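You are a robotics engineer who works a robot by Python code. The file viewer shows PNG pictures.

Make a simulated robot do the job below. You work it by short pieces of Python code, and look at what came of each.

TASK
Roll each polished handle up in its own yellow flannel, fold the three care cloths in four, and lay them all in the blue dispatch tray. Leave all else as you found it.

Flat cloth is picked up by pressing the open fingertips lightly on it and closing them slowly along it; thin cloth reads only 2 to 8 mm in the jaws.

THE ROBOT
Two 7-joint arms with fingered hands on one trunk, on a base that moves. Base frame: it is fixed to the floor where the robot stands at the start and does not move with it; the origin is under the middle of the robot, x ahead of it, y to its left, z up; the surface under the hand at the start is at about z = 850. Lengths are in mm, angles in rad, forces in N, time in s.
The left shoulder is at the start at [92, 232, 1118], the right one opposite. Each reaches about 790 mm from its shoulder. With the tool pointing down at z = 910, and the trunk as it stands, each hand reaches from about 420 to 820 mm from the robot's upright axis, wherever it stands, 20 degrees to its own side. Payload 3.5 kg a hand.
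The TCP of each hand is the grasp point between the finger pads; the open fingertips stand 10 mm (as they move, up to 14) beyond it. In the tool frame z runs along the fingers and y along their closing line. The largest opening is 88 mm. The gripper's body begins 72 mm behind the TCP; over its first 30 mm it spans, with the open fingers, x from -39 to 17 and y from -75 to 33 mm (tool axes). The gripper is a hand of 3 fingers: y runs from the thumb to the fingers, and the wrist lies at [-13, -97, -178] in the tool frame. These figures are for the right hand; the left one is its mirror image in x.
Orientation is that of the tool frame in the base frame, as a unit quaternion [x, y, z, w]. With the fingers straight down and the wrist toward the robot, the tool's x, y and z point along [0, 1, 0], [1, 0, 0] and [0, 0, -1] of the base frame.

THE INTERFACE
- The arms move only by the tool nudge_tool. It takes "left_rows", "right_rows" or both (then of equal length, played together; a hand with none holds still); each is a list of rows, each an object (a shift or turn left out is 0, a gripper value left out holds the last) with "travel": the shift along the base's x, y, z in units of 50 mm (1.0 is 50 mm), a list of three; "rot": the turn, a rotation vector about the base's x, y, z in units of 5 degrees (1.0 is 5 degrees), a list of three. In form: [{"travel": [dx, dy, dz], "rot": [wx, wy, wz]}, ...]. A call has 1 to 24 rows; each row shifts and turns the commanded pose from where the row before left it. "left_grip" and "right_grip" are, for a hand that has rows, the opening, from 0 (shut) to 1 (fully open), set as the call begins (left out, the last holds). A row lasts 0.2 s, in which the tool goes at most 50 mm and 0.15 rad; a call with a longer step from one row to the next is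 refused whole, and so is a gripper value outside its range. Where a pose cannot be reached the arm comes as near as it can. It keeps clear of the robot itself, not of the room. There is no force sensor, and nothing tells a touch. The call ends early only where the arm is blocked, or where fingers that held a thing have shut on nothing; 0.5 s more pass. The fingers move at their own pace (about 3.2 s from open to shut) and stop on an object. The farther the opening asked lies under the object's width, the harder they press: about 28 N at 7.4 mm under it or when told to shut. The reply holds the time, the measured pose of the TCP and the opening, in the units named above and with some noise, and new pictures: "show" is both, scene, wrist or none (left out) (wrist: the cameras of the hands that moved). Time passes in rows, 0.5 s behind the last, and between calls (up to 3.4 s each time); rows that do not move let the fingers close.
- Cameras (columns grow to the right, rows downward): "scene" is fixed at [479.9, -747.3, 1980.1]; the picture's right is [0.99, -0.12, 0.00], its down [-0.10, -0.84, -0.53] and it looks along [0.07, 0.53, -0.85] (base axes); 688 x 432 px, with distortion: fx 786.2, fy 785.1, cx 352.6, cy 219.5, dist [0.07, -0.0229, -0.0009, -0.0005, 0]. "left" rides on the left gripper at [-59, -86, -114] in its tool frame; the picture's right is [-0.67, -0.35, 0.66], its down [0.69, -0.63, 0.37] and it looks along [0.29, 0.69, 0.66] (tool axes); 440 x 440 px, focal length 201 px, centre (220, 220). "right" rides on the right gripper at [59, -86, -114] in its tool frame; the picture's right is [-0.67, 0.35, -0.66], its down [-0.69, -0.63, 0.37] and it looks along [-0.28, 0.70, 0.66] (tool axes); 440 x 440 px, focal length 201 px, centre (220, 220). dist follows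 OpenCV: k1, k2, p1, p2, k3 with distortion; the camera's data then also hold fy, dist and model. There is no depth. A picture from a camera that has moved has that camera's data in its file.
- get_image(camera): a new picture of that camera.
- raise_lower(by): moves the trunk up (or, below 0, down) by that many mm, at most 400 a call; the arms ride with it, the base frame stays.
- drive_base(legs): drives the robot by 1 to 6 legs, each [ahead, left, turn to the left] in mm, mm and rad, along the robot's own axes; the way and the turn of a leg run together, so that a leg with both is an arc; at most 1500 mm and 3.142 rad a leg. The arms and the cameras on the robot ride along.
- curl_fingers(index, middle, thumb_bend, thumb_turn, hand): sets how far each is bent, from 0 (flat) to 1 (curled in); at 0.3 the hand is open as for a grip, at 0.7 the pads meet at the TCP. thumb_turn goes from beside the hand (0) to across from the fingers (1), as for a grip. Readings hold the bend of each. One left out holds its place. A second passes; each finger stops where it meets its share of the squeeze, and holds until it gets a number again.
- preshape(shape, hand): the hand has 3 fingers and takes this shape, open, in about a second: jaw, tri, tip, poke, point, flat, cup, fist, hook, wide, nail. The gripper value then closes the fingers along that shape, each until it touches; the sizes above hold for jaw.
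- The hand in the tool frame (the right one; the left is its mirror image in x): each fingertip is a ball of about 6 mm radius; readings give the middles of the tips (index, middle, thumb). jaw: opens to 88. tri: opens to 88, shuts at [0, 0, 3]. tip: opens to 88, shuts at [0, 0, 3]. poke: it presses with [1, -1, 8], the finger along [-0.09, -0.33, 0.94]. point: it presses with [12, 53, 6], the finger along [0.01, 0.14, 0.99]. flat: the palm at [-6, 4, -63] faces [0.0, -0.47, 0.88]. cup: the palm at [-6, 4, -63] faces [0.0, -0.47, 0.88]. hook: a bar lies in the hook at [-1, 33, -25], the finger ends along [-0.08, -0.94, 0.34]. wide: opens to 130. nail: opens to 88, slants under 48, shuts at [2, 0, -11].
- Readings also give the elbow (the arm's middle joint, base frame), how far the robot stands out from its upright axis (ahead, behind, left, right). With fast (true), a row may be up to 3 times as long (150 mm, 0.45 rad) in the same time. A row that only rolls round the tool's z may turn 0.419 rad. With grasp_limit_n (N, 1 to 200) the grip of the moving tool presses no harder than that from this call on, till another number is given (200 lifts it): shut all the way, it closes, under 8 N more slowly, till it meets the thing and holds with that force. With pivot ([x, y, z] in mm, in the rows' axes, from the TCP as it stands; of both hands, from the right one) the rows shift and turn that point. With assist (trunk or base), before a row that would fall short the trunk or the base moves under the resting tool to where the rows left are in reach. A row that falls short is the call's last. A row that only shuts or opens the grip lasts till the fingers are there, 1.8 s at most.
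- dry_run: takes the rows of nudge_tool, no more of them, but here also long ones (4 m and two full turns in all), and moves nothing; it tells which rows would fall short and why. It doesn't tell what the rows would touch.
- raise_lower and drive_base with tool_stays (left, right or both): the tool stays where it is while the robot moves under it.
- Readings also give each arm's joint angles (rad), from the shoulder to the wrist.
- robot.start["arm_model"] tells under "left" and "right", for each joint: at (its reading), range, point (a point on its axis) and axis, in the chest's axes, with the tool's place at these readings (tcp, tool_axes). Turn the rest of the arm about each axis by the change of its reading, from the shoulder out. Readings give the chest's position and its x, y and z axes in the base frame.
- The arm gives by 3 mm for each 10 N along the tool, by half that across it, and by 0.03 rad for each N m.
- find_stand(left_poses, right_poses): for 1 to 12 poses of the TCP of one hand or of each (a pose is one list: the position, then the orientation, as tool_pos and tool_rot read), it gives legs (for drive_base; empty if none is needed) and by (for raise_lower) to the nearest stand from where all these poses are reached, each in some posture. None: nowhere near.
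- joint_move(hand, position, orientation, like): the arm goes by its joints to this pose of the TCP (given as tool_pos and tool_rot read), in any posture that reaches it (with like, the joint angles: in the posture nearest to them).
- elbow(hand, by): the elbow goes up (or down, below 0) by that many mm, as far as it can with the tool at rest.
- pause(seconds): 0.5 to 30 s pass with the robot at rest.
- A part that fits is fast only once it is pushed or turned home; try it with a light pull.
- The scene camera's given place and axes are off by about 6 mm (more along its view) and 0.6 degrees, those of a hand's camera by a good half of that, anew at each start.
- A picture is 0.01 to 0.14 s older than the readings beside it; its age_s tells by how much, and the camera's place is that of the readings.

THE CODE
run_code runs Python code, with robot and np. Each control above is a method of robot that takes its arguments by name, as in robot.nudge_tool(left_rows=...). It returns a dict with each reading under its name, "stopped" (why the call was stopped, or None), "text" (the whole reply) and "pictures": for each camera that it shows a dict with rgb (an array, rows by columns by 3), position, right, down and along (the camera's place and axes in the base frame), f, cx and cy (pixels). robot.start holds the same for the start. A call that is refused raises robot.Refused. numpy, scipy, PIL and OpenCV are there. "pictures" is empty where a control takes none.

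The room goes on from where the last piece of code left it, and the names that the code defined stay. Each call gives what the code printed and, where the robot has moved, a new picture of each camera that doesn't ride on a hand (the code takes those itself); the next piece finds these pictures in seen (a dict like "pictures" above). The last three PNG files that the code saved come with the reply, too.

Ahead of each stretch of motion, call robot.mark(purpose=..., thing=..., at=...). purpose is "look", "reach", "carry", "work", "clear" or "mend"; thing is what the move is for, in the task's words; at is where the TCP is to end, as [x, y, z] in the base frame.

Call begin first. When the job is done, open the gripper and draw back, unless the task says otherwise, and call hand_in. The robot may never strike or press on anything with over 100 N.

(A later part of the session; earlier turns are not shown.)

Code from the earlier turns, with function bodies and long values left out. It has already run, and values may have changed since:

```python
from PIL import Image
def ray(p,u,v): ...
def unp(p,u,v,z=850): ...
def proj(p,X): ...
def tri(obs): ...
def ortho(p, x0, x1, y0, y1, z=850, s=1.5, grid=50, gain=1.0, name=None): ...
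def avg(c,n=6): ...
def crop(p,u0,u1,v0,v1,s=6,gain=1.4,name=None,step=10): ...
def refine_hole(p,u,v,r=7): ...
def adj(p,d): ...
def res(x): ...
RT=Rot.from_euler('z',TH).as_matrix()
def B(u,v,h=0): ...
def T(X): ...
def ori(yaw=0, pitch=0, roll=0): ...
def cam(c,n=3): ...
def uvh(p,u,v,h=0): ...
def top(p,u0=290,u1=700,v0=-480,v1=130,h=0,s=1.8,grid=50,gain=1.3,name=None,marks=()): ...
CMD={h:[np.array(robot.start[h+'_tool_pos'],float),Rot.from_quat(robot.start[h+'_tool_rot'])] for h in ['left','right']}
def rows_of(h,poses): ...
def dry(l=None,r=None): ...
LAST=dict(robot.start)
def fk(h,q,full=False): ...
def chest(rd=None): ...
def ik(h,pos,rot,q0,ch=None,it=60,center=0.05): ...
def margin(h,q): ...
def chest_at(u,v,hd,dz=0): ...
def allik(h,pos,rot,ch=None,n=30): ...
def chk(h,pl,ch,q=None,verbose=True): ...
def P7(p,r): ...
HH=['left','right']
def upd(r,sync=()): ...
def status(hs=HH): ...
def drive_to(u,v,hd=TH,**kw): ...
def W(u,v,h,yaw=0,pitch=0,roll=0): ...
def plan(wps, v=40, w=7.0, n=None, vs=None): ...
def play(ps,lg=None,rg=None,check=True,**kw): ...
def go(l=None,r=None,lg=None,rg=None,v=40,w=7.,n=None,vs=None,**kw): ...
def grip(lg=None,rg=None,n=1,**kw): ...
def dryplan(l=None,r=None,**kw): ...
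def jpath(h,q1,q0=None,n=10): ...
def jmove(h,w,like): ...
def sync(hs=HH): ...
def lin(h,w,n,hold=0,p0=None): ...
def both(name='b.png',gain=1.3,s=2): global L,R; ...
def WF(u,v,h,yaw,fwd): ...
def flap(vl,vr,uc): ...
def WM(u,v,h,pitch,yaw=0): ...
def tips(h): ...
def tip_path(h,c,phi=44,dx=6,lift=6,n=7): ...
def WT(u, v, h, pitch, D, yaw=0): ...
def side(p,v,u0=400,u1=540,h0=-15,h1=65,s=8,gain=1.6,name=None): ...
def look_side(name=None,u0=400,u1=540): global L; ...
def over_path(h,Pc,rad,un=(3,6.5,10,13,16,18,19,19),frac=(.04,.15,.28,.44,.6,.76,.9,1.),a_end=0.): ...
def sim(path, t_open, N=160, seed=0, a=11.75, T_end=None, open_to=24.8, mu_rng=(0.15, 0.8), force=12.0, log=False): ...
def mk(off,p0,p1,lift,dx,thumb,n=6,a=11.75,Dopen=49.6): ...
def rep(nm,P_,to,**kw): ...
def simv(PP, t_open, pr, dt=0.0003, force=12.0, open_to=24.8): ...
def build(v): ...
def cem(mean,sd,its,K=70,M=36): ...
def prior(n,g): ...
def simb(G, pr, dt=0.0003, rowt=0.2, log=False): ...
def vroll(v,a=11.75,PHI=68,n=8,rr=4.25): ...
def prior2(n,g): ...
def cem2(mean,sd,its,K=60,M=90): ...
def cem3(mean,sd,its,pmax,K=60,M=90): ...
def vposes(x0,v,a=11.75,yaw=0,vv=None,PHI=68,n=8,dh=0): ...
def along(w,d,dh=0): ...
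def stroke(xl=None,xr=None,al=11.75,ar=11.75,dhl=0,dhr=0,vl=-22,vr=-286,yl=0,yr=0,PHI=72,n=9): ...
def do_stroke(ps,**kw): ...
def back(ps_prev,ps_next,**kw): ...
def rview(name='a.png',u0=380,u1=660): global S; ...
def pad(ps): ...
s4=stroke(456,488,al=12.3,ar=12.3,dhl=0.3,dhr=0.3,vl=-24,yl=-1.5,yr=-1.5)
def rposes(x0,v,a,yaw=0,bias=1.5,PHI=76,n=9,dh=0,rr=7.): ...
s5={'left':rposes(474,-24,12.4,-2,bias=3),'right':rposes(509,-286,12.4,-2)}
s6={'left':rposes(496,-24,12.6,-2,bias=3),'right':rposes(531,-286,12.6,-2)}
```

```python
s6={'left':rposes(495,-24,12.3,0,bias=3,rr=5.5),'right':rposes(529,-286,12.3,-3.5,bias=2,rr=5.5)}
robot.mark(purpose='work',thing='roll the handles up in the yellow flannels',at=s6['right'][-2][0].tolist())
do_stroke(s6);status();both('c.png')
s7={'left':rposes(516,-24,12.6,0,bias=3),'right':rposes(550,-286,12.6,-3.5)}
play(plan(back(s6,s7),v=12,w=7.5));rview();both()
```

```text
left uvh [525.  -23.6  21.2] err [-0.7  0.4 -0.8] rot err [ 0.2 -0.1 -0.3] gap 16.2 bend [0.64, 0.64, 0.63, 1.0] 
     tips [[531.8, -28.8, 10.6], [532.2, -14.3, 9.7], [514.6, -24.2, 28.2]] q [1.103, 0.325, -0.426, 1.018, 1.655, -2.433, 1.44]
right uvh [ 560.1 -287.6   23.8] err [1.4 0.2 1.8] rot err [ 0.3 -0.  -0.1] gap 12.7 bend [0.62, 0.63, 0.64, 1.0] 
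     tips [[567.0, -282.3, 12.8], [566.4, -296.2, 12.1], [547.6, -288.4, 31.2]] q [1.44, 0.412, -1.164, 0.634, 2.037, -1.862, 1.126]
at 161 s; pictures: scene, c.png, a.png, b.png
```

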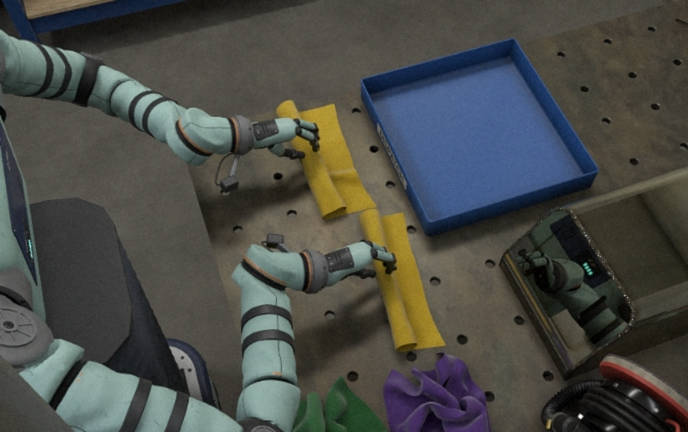

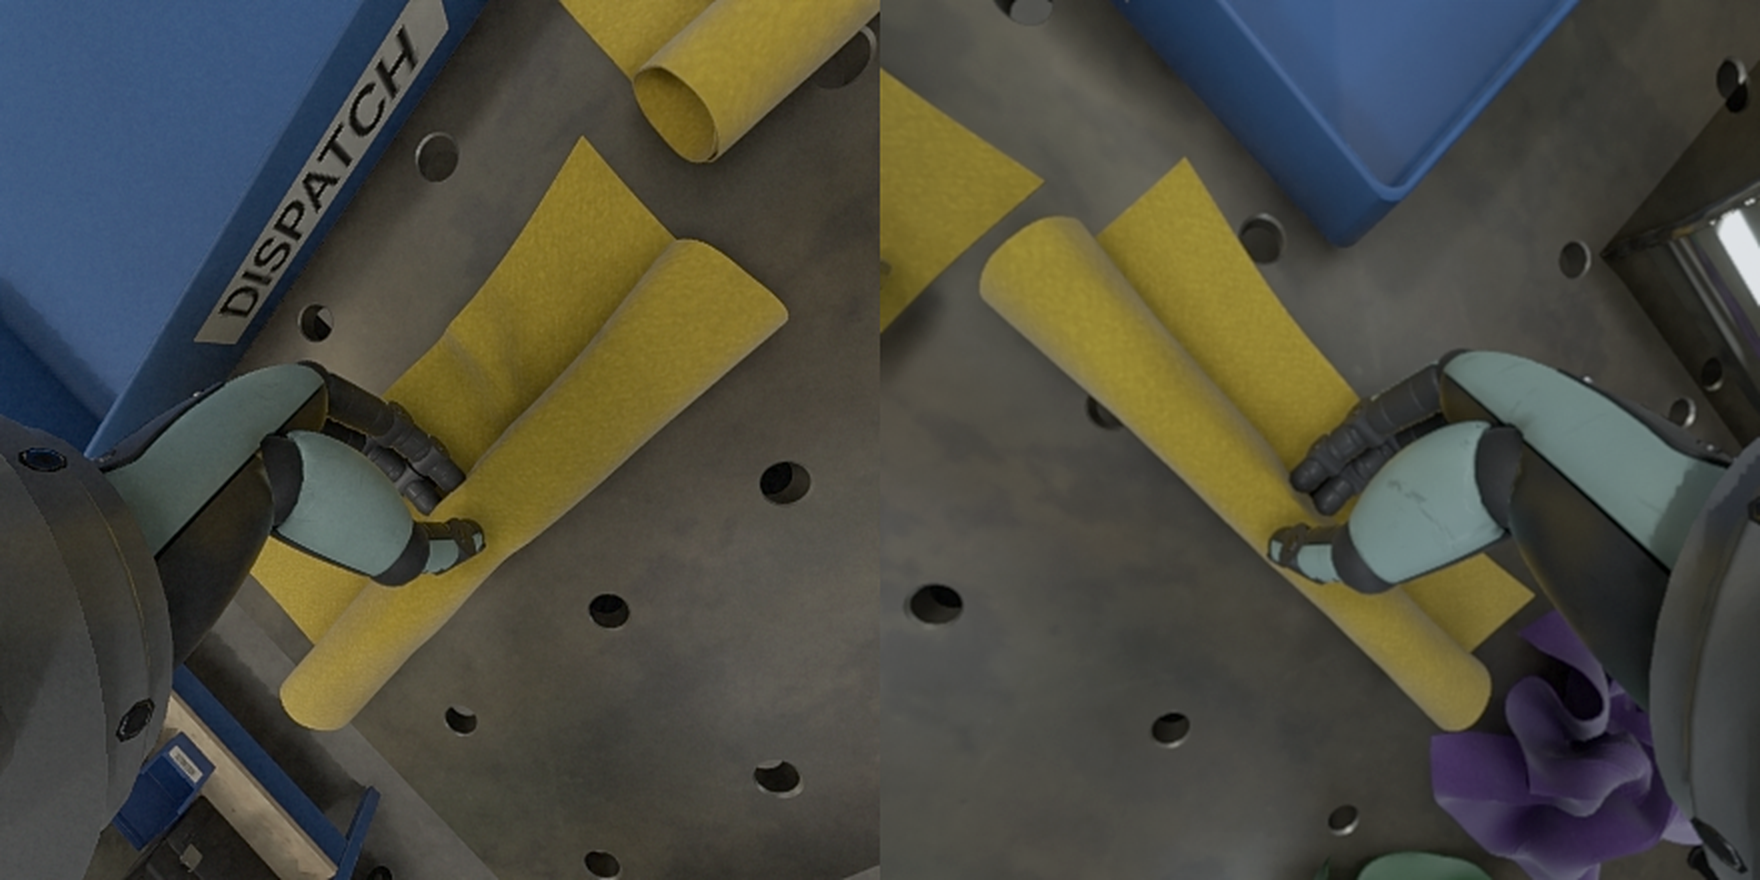

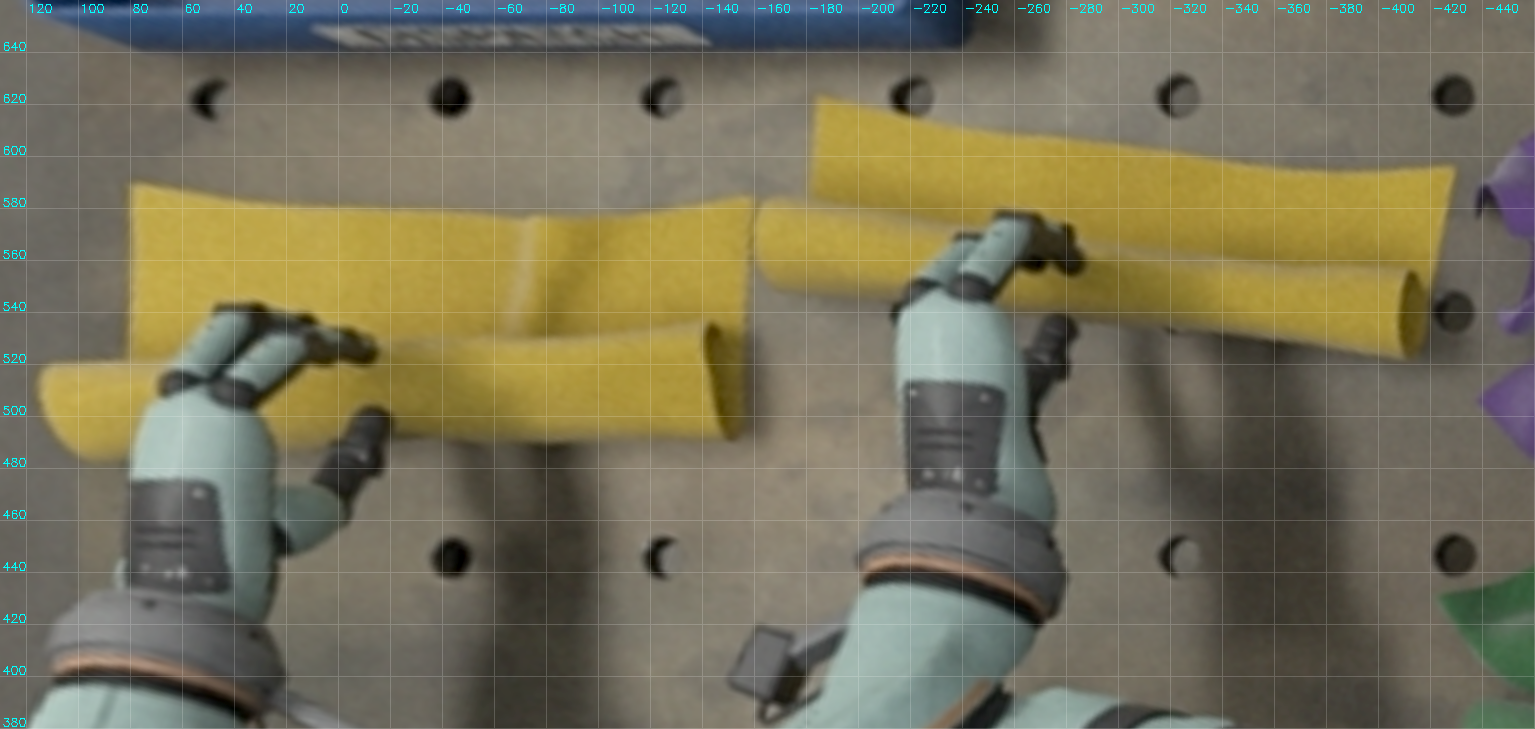

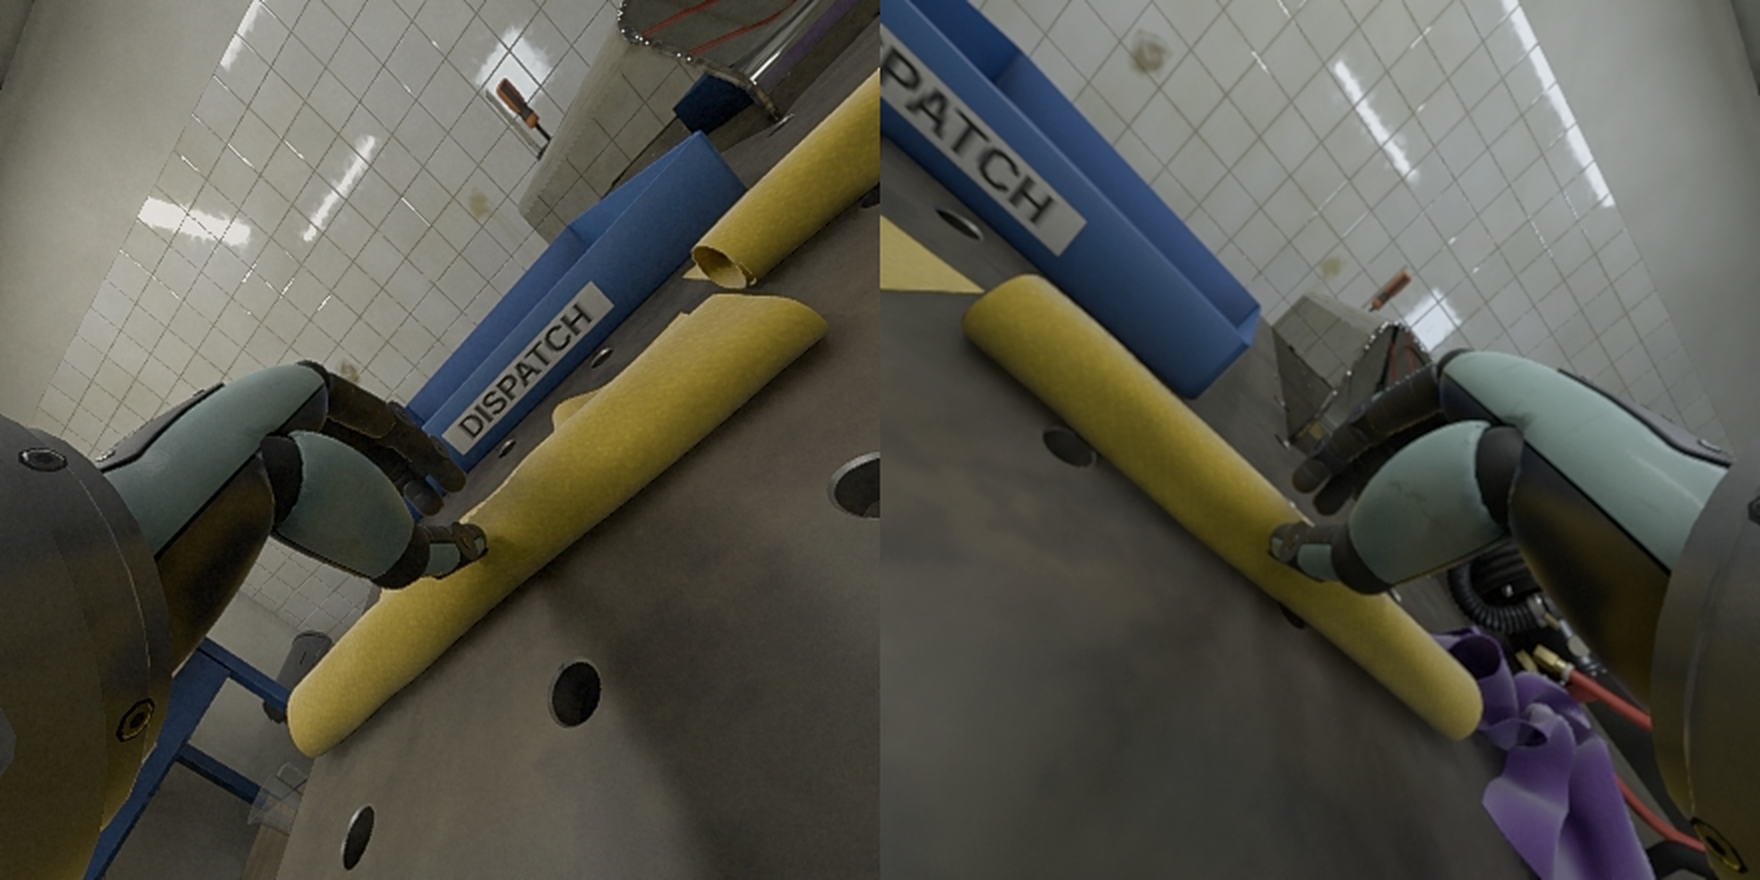

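```python
robot.mark(purpose='work',thing='roll the handles up in the yellow flannels',at=B(580,-286,22).tolist())
r=drive_to(65,-156,tool_stays='both');print(r['stopped'],LAST['robot x, y, heading'],T([*LAST['robot x, y, heading'][:2],0]))
r=upd(robot.raise_lower(by=-55,tool_stays='both'),HH);print(r['stopped'],LAST['chest position'],LAST['left_elbow'],LAST['right_elbow'])
status()
s7={'left':rposes(514,-24,12.0,1.5,bias=4,rr=4.5,PHI=74),'right':rposes(552,-286,12.5,-5.5,bias=2,rr=5.5,PHI=74)}
play(plan({h:p[:3] for h,p in s7.items()},vs=[9,6,4]));status();rview();both()
```

```text
None [98.4, -137.1, 0.224] [  65.58 -155.49 -850.5 ]
None [127.3, -131.2, 1108.0] [167.1, 255.0, 840.0] [467.0, -483.0, 967.0]
left uvh [503.9 -24.4  38.1] err [0. 0. 0.] rot err [0. 0. 0.] gap 16.9 bend [0.64, 0.64, 0.62, 1.0] 
     tips [[515.8, -29.7, 42.2], [516.8, -15.2, 42.3], [492.8, -24.8, 28.8]] q [0.372, 0.527, -0.674, 2.51, 0.138, -1.806, 1.429]
right uvh [ 538.7 -284.9   37.6] err [0. 0. 0.] rot err [0. 0. 0.] gap 14.6 bend [0.63, 0.63, 0.63, 1.0] 
     tips [[551.5, -281.2, 42.1], [551.1, -293.9, 41.4], [528.3, -284.7, 29.3]] q [0.935, 0.883, -1.141, 2.416, 0.522, -2.122, 2.232]
left uvh [507.8 -23.5  23.1] err [-0.7  0.7  0.9] rot err [ 0.1 -0.3 -0. ] gap 14.8 bend [0.63, 0.62, 0.64, 1.0] 
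     tips [[521.2, -27.7, 28.6], [520.9, -14.5, 28.0], [497.3, -23.4, 12.6]] q [0.358, 0.527, -0.698, 2.457, 0.073, -1.765, 1.456]
right uvh [ 545.2 -285.9   26.1] err [-1.1 -0.4  3.1] rot err [-0.2 -0.4 -0.1] gap 16.3 bend [0.61, 0.62, 0.63, 1.0] 
     tips [[559.8, -282.4, 31.0], [558.2, -297.6, 31.8], [534.9, -285.3, 17.7]] q [0.92, 0.848, -1.148, 2.36, 0.492, -2.133, 2.243]
at 166 s; pictures: scene, a.png, b.png
```

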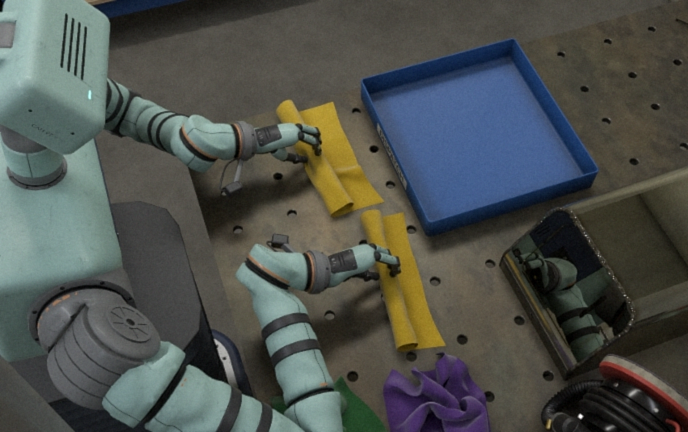

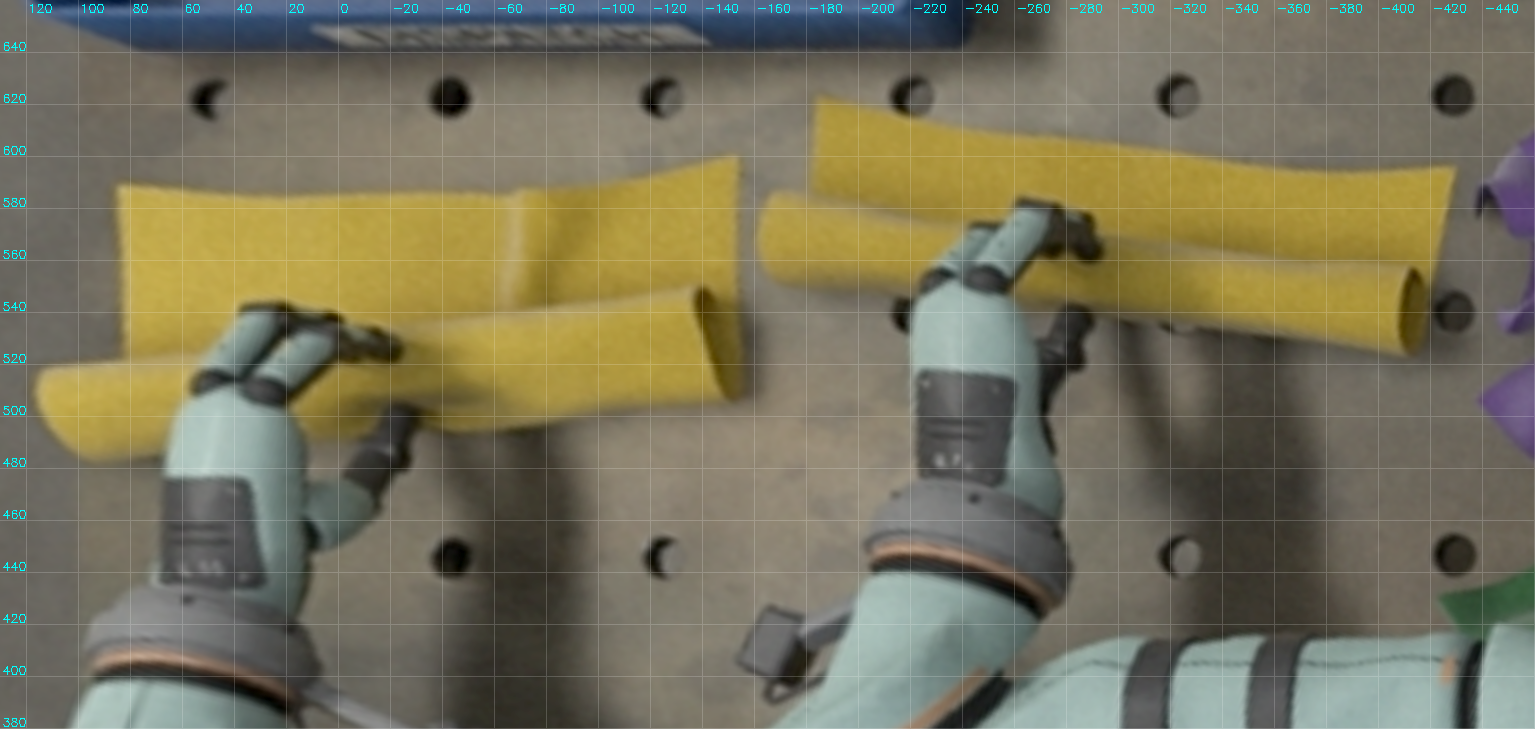

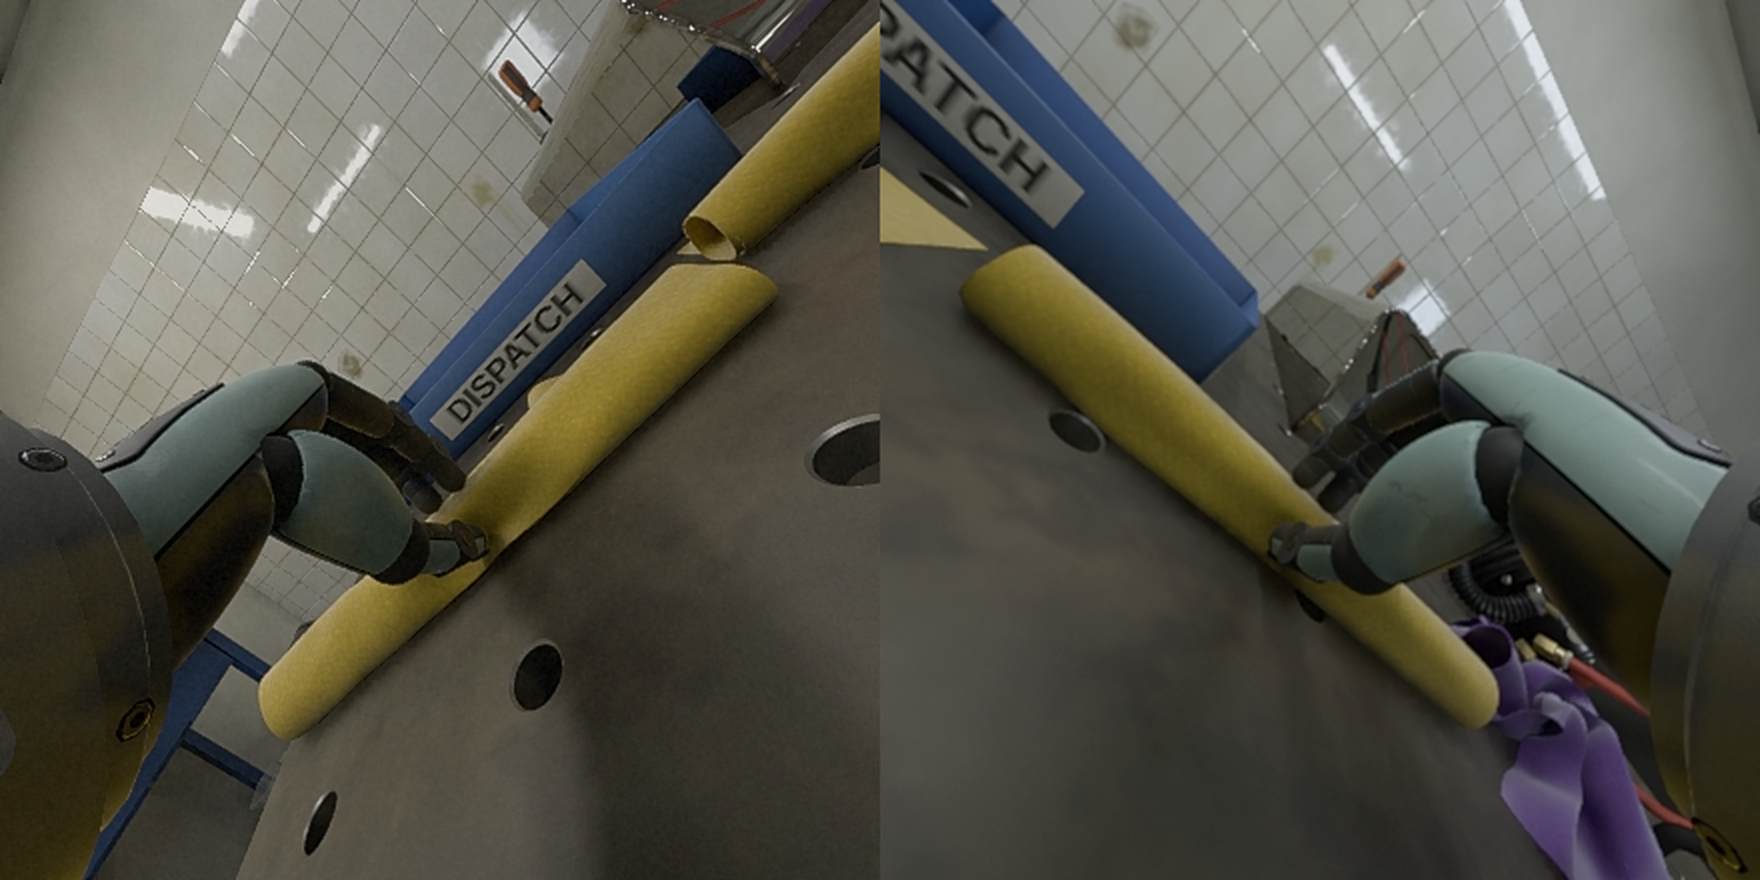

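```python
s7={'left':rposes(514,-24,12.0,3,bias=6,rr=4.25,PHI=74,dh=-.5),'right':rposes(552,-286,12.5,-5.5,bias=2,rr=5.5,PHI=74,dh=1.2)}
play({h:p[3:7] for h,p in s7.items()});status();rview('c.png')
play({h:p[7:-1] for h,p in s7.items()});status();rview();both()
print([T(LAST[h+'_elbow']).round() for h in HH])
```

```text
STOPPED stopped in row 2 (left hand): the arm was blocked; the commanded pose is now the measured one
time_s: 168.4
left_tool_pos: [495.3, 99.2, 874.2]
left_tool_rot: [0.585, 0.774, 0.198, 0.136]
left_finger_gap: 17.5
left_shape: jaw
left_bend: [0.63, 0.63, 0.62, 1.0]
left_fingertips: [[-4.5, 14.1, 2.6], [8.7, 13.8, 3.1], [0.1, -15.3, 1.7]]
left_joint angles: [0.38, 0.442, -0.623, 2.435, 0.218, -1.901, 1.401]
left_elbow: [174.0, 234.0, 831.0]
right_tool_pos: [591.9, -155.4, 879.2]
right_tool_rot: [0.639, 0.726, 0.19, 0.169]
right_finger_gap: 14.9
right_shape: jaw
right_bend: [0.64, 0.63, 0.64, 1.0]
right_fingertips: [[4.8, 12.7, 3.3], [-9.0, 13.0, 2.8], [-0.5, -14.8, 2.7]]
right_joint angles: [0.93, 0.864, -1.103, 2.344, 0.586, -2.094, 2.213]
right_elbow: [467.0, -478.0, 965.0]
left joints allow a turn about the tool's z of: [5.76, -0.873]
right joints allow a turn about the tool's z of: [1.396, -1.92]
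trunk travel left (down, up): [-188.0, 267.0]
robot x, y, heading: [96.7, -135.4, 0.222]
stands out: [510.0, 230.0, 420.0, 470.0]
chest position: [114.4, -126.1, 1108.7]
chest axes: [[0.9588, 0.22, -0.1796], [-0.2248, 0.9744, -0.0067], [0.1735, 0.0468, 0.9837]]
stopped in row 2 (left hand): the arm was blocked; the commanded pose is now the measured one
Traceback (most recent call last):
  File "code56", line 3, in <module>
    play({h:p[3:7] for h,p in s7.items()});status();rview('c.png')
    ~~~~^^^^^^^^^^^^^^^^^^^^^^^^^^^^^^^^^^
  File "code11", line 43, in play
    print('STOPPED',r['stopped']);print(r['text']);upd(r,hs);raise RuntimeError('stopped')
                                                             ^^^^^^^^^^^^^^^^^^^^^^^^^^^^^
RuntimeError: stopped
at 169 s; pictures: scene
```

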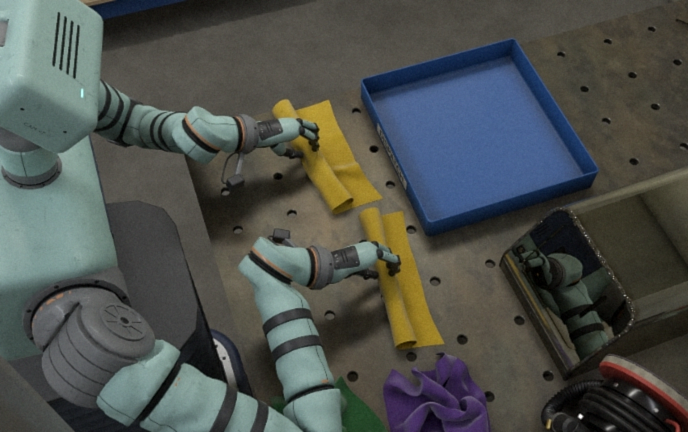

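```python
robot.mark(purpose='mend',thing='left elbow clear of the bench corner',at=list(LAST['left_tool_pos']))
r=upd(robot.elbow(hand='left',by=170),HH);print(r['text'])
status();print([T(LAST[h+'_elbow']).round() for h in HH]);rview();both()
```

```text
time_s: 169.8
left_tool_pos: [496.6, 98.4, 875.2]
left_tool_rot: [0.584, 0.775, 0.202, 0.133]
left_finger_gap: 13.3
left_shape: jaw
left_bend: [0.64, 0.64, 0.64, 1.0]
left_fingertips: [[-4.8, 13.1, 2.7], [9.4, 12.9, 2.8], [-0.4, -14.4, 3.3]]
left_joint angles: [0.398, 0.497, -0.648, 2.459, 0.244, -1.932, 1.468]
left_elbow: [176.0, 249.0, 838.0]
left hand out of reach, approached as far as the arm can: row 1
right_tool_pos: [595.1, -157.6, 878.6]
right_tool_rot: [0.64, 0.726, 0.19, 0.168]
right_finger_gap: 15.5
right_shape: jaw
right_bend: [0.63, 0.64, 0.63, 1.0]
right_fingertips: [[5.9, 14.1, 2.4], [-9.0, 13.0, 2.8], [-0.5, -14.8, 2.7]]
right_joint angles: [0.927, 0.848, -1.096, 2.353, 0.597, -2.126, 2.215]
right_elbow: [468.0, -474.0, 961.0]
trunk travel left (down, up): [-187.0, 268.0]
robot x, y, heading: [97.1, -135.3, 0.222]
stands out: [510.0, 230.0, 430.0, 480.0]
chest position: [122.2, -132.2, 1108.5]
chest axes: [[0.9574, 0.2217, -0.1851], [-0.2255, 0.9743, 0.0006], [0.1805, 0.0412, 0.9827]]
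stopped (left hand): the arm was blocked; the commanded pose is now the measured one
left uvh [506.1 -14.1  24.7] err [0. 0. 0.] rot err [0. 0. 0.] gap 13.3 bend [0.64, 0.64, 0.64, 1.0] 
     tips [[519.2, -18.2, 28.3], [518.2, -4.0, 28.5], [494.9, -14.9, 15.0]] q [0.398, 0.497, -0.648, 2.459, 0.244, -1.932, 1.468]
right uvh [ 545.4 -285.5   28.1] err [0. 0. 0.] rot err [0. 0. 0.] gap 15.5 bend [0.63, 0.64, 0.63, 1.0] 
     tips [[559.4, -281.0, 32.9], [557.2, -295.7, 32.0], [533.8, -284.9, 18.5]] q [0.927, 0.848, -1.096, 2.353, 0.597, -2.126, 2.215]
[array([227., 204., -12.]), array([ 351., -566.,  110.])]
at 170 s; pictures: scene, a.png, b.png
```

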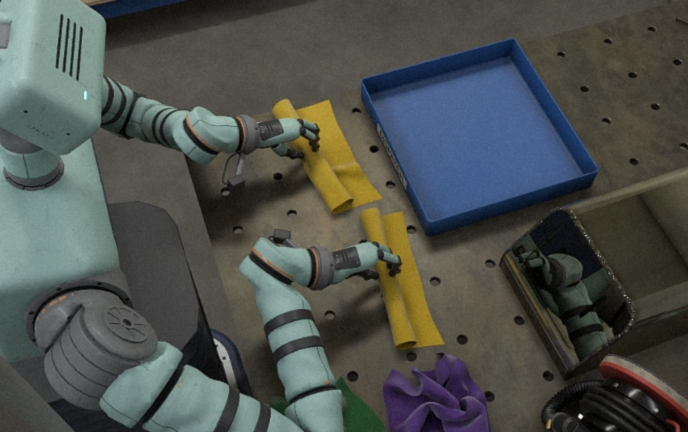

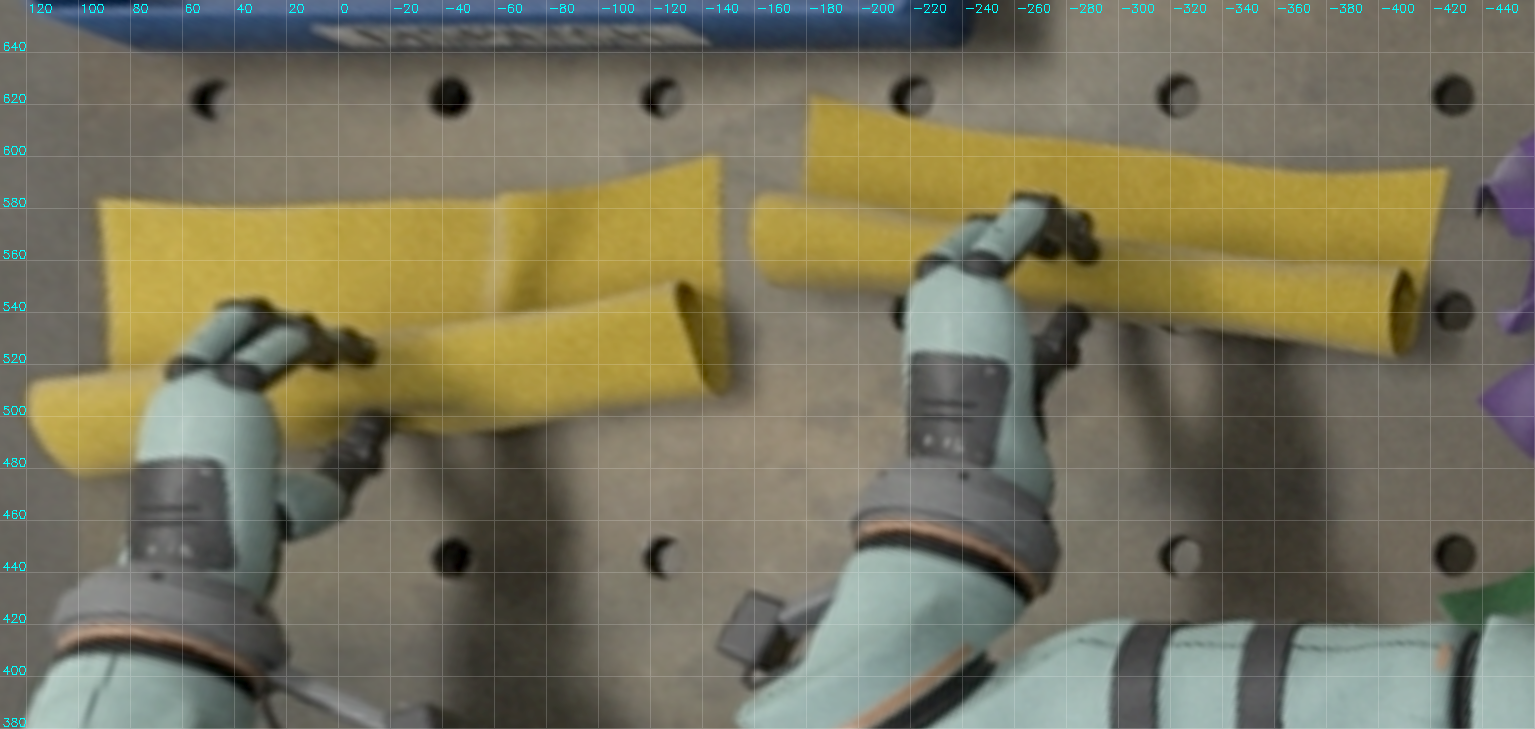

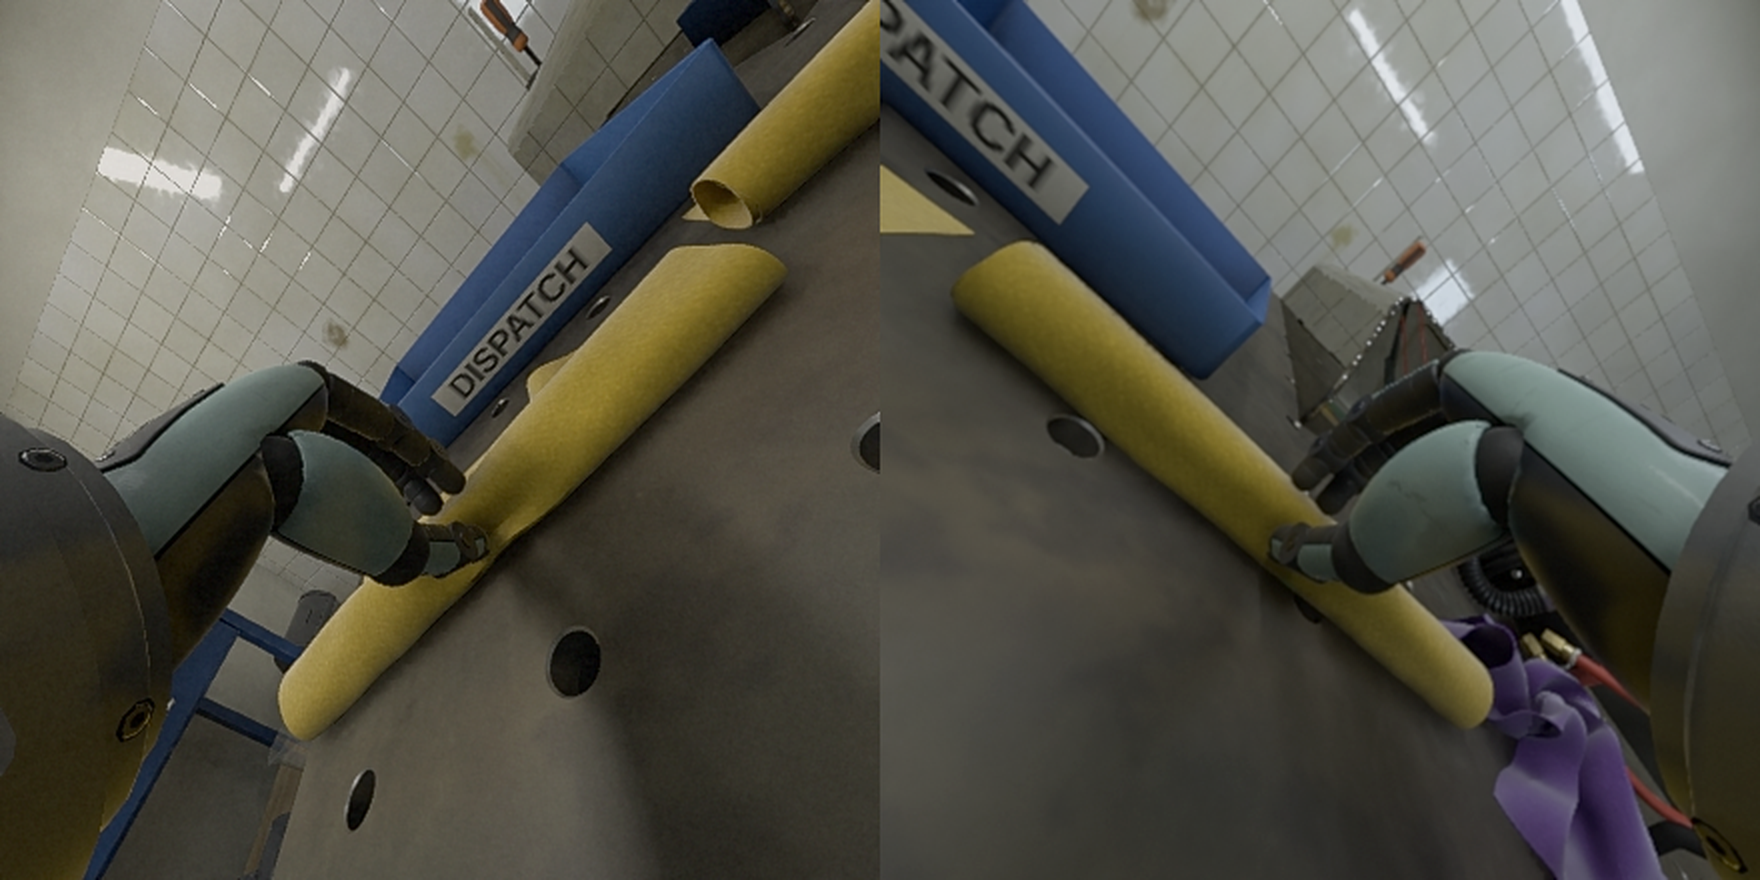

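```python
def armpts(h,q=None,ch=None):
    cp,cR=ch or chest();P_,R_,pts,axs=fk(h,np.array(LAST[h+'_joint angles']) if q is None else q,True)
    return np.array([T(cR@p+cp) for p in pts]),np.array([RT.T@cR@a for a in axs])
def bench_dist(p):
    return np.linalg.norm([max(0,303-p[0]),max(0,p[1]-113),max(0,p[2])])
def arm_clear(h,q=None,ch=None):
    pts,_=armpts(h,q,ch)
    return min(bench_dist(a+(b-a)*s) for a,b in [(pts[2],pts[3]),(pts[3],pts[4]),(pts[4],pts[5])] for s in np.linspace(0,1,15))
print(armpts('left')[0].round(),arm_clear('left'),arm_clear('right'))
r=upd(robot.raise_lower(by=55),HH);print(r['stopped'],LAST['chest position'],LAST['robot x, y, heading']);status()
print(armpts('left')[0].round(),arm_clear('left'),arm_clear('right'))
```

```text
[[125.  18. 252.]
 [133.  85. 252.]
 [153. 126. 174.]
 [223. 204. -11.]
 [273. 130.  24.]
 [334. -14. 139.]
 [384. -11. 116.]] 41.95541025296675 110.71062546102496
the arm was blocked; the commanded pose is now the measured one [122.6, -130.0, 1107.6] [96.8, -135.4, 0.224]
left uvh [506.3 -11.7  25. ] err [0. 0. 0.] rot err [0. 0. 0.] gap 13.4 bend [0.63, 0.64, 0.64, 1.0] 
     tips [[519.3, -17.2, 28.3], [518.4, -1.6, 28.9], [496.1, -13.0, 16.3]] q [0.393, 0.494, -0.642, 2.464, 0.236, -1.927, 1.456]
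right uvh [ 545.9 -283.4   29.7] err [0. 0. 0.] rot err [0. 0. 0.] gap 14.4 bend [0.64, 0.64, 0.63, 1.0] 
     tips [[558.7, -279.7, 33.3], [557.6, -293.6, 33.7], [534.4, -282.8, 20.0]] q [0.902, 0.834, -1.061, 2.358, 0.583, -2.128, 2.182]
[[126.  20. 251.]
 [133.  87. 250.]
 [153. 128. 172.]
 [222. 205. -14.]
 [272. 132.  22.]
 [334. -11. 138.]
 [383.  -8. 115.]] 41.33775131704844 105.64960442993026
at 171 s; pictures: scene
```

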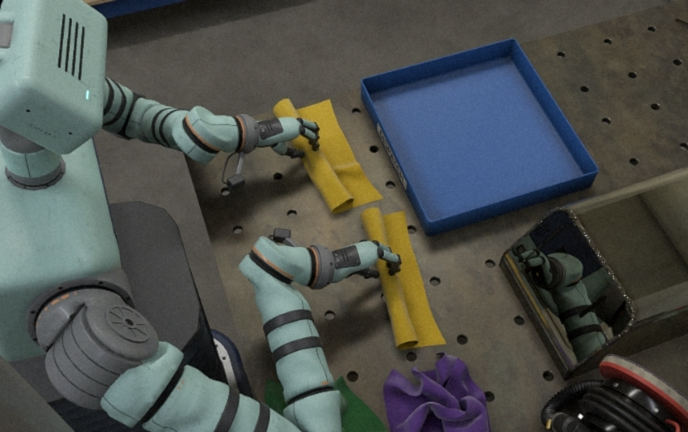

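```python
robot.mark(purpose='mend',thing='left forearm clear of the bench corner',at=(np.array(LAST['left_tool_pos'])+RT@[-50,0,0]).tolist())
r=upd(robot.drive_base(legs=[[-50,0,0]]),HH);print(r['stopped'],LAST['chest position'],LAST['robot x, y, heading']);status()
print(armpts('left')[0].round(),arm_clear('left'),arm_clear('right'));rview();
```

```text
None [79.3, -141.7, 1107.8] [52.5, -150.8, 0.225]
left uvh [460.4 -13.2  23.9] err [0. 0. 0.] rot err [0. 0. 0.] gap 13.4 bend [0.63, 0.63, 0.64, 1.0] 
     tips [[473.3, -17.8, 27.2], [472.7, -3.4, 27.8], [449.7, -13.6, 14.4]] q [0.391, 0.494, -0.642, 2.464, 0.232, -1.925, 1.456]
right uvh [ 499.3 -285.4   28.5] err [0. 0. 0.] rot err [0. 0. 0.] gap 14.2 bend [0.63, 0.64, 0.63, 1.0] 
     tips [[512.1, -281.7, 32.1], [511.0, -295.6, 32.4], [487.8, -285.0, 19.7]] q [0.901, 0.834, -1.061, 2.36, 0.585, -2.131, 2.182]
[[ 81.  18. 251.]
 [ 89.  85. 251.]
 [108. 126. 173.]
 [176. 204. -14.]
 [226. 131.  22.]
 [288. -13. 137.]
 [338.  -9. 114.]] 78.09053518453425 104.22873771760354
at 172 s; pictures: scene, a.png
```

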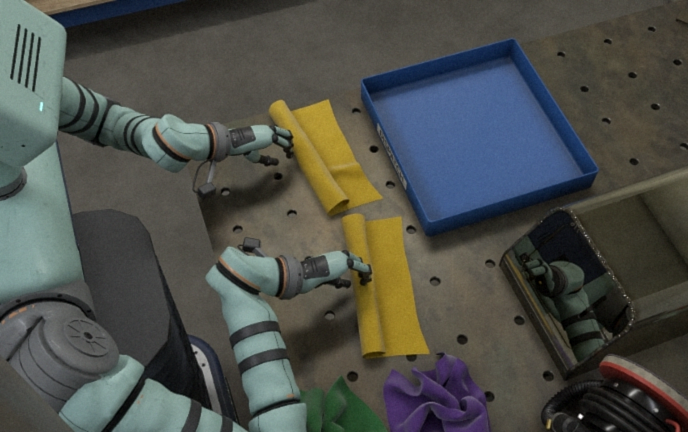

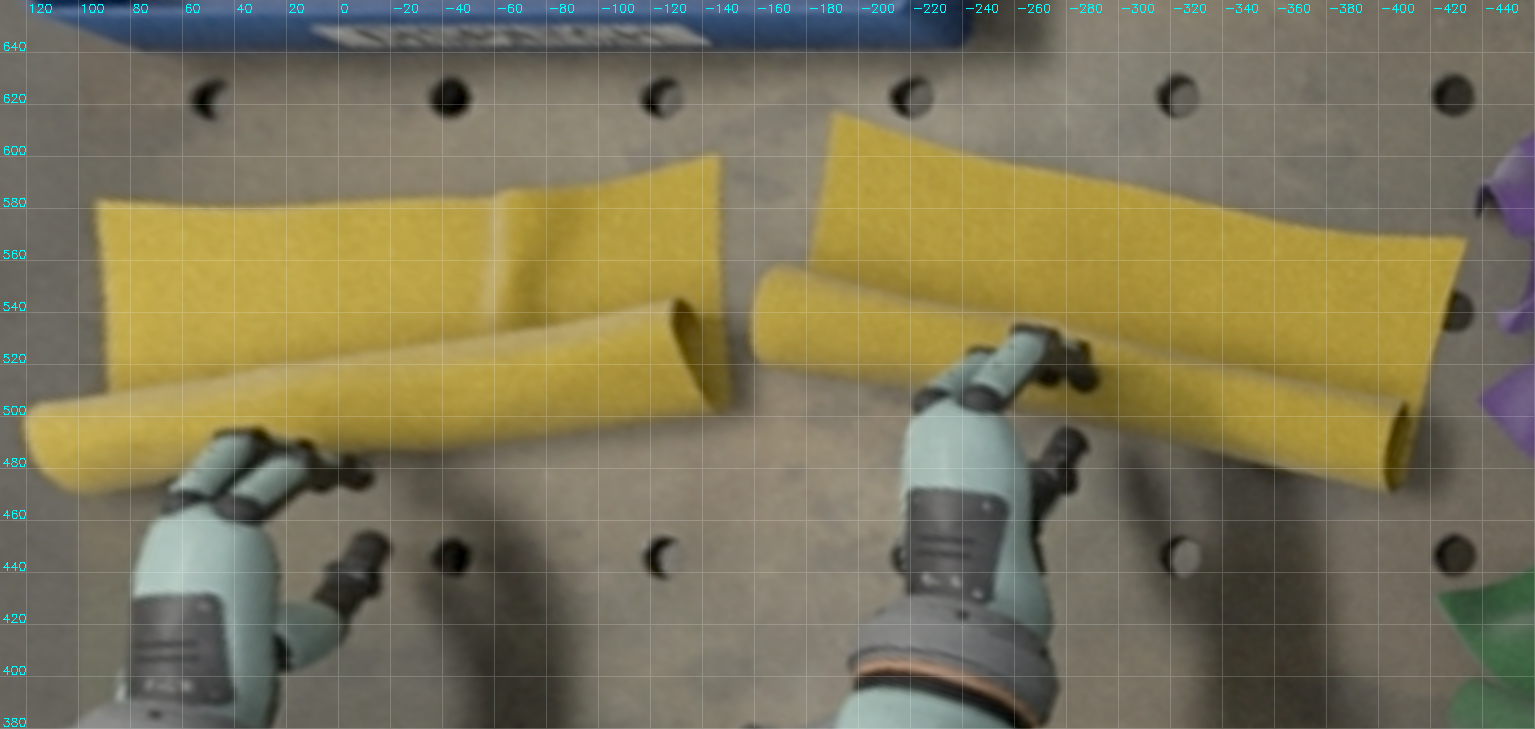

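```python
robot.mark(purpose='mend',thing='left elbow clear of the bench corner',at=list(LAST['left_tool_pos']))
r=upd(robot.elbow(hand='left',by=190),HH);print(r['stopped'],r['text'].split('\n')[-1]);status()
print(armpts('left')[0].round(),arm_clear('left'),arm_clear('right'),armpts('right')[0][3].round())
```

```text
None chest axes: [[0.9564, 0.221, -0.1907], [-0.2251, 0.9743, 0.0], [0.1859, 0.0429, 0.9816]]
left uvh [460.4 -12.9  24.2] err [0. 0. 0.] rot err [0. 0. 0.] gap 13.3 bend [0.63, 0.63, 0.64, 1.0] 
     tips [[473.2, -17.5, 27.5], [472.7, -3.0, 28.1], [449.7, -13.3, 14.7]] q [1.187, 0.976, -1.449, 2.494, 0.759, -2.265, 2.566]
right uvh [ 499.3 -285.4   28.4] err [0. 0. 0.] rot err [0. 0. 0.] gap 14.2 bend [0.63, 0.64, 0.63, 1.0] 
     tips [[512.1, -281.7, 32.0], [511.1, -295.6, 32.3], [487.8, -285.0, 19.5]] q [0.899, 0.834, -1.061, 2.361, 0.583, -2.133, 2.183]
[[ 82.  19. 251.]
 [102.  82. 259.]
 [164. 144. 239.]
 [326. 269. 177.]
 [330. 176. 155.]
 [288. -13. 137.]
 [338.  -9. 114.]] 137.94602799900488 104.27474751496959 [ 297. -564.  104.]
at 174 s; pictures: scene
```

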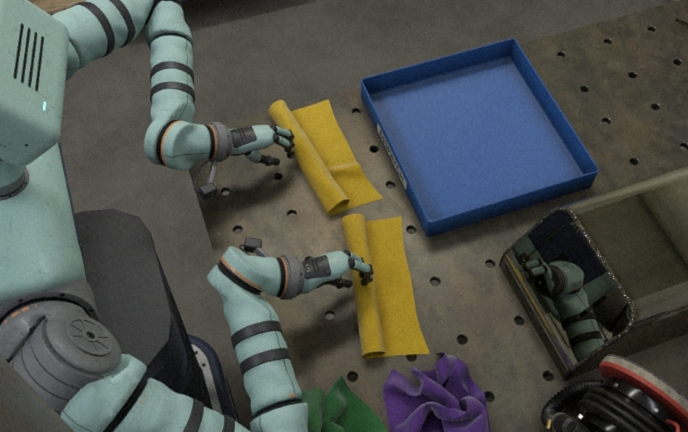

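```python
r=upd(robot.elbow(hand='right',by=70),HH);print(r['stopped'])
def elb(): print('elbows',[T(LAST[h+'_elbow']).round() for h in HH],[round(arm_clear(h)) for h in HH])
s7={'left':rposes(508,-11,12.0,5,bias=6,rr=4.25,PHI=74,dh=-.5),'right':rposes(517,-293,12.5,-7,bias=2,rr=5.5,PHI=74,dh=.8)}
robot.mark(purpose='work',thing='roll the handles up in the yellow flannels',at=s7['right'][-2][0].tolist())
go(l=[WM(478,-13,38,32,5),s7['left'][0],s7['left'][1],s7['left'][2]],r=[WM(503,-288,31,30,-6),WM(506,-291,29,32,-7),s7['right'][1],s7['right'][2]],vs=[12,9,6,4])
status();elb();a=rview(None,440,640)
play({h:p[3:-1] for h,p in s7.items()});status();elb();b=rview(None,440,640);both()
Image.fromarray(np.vstack([a,b])).save('a.png')
```

```text
None
left uvh [502.1 -11.1  22.6] err [-0.4  0.4  0.9] rot err [ 0.1 -0.1 -0.1] gap 17.2 bend [0.63, 0.62, 0.61, 1.0] 
     tips [[514.8, -15.3, 27.0], [514.8, 0.1, 27.0], [490.9, -12.0, 13.6]] q [1.237, 0.983, -1.487, 2.367, 0.616, -2.101, 2.536]
right uvh [ 510.7 -292.4   24.4] err [-0.7 -0.1  0.6] rot err [-0.2  0.2 -0.1] gap 14.8 bend [0.63, 0.63, 0.63, 1.0] 
     tips [[524.4, -289.5, 28.9], [522.0, -302.9, 29.1], [499.8, -291.8, 15.0]] q [1.171, 0.929, -1.382, 2.328, 0.653, -2.164, 2.501]
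elbows [array([331., 266., 188.]), array([ 334., -567.,  168.])] [122, 125]
left uvh [541.4  -9.   24.5] err [ 0.6 -0.8  2.8] rot err [-0.2  0.4 -0.2] gap 14.4 bend [0.63, 0.63, 0.63, 1.0] 
     tips [[549.3, -13.6, 13.9], [546.9, 1.7, 12.9], [529.0, -9.4, 32.7]] q [1.567, 0.86, -1.339, 1.417, 2.211, -1.799, 1.52]
right uvh [ 546.  -295.8   26.1] err [-0.1  0.8  2.5] rot err [ 0.3  0.4 -0.2] gap 15.6 bend [0.63, 0.64, 0.62, 1.0] 
     tips [[554.5, -292.2, 14.6], [552.7, -305.7, 15.3], [534.4, -293.5, 33.3]] q [1.494, 0.829, -1.204, 1.398, 2.183, -1.909, 1.613]
elbows [array([379., 208., 260.]), array([ 380., -516.,  240.])] [224, 226]
at 179 s; pictures: scene, b.png, a.png
```

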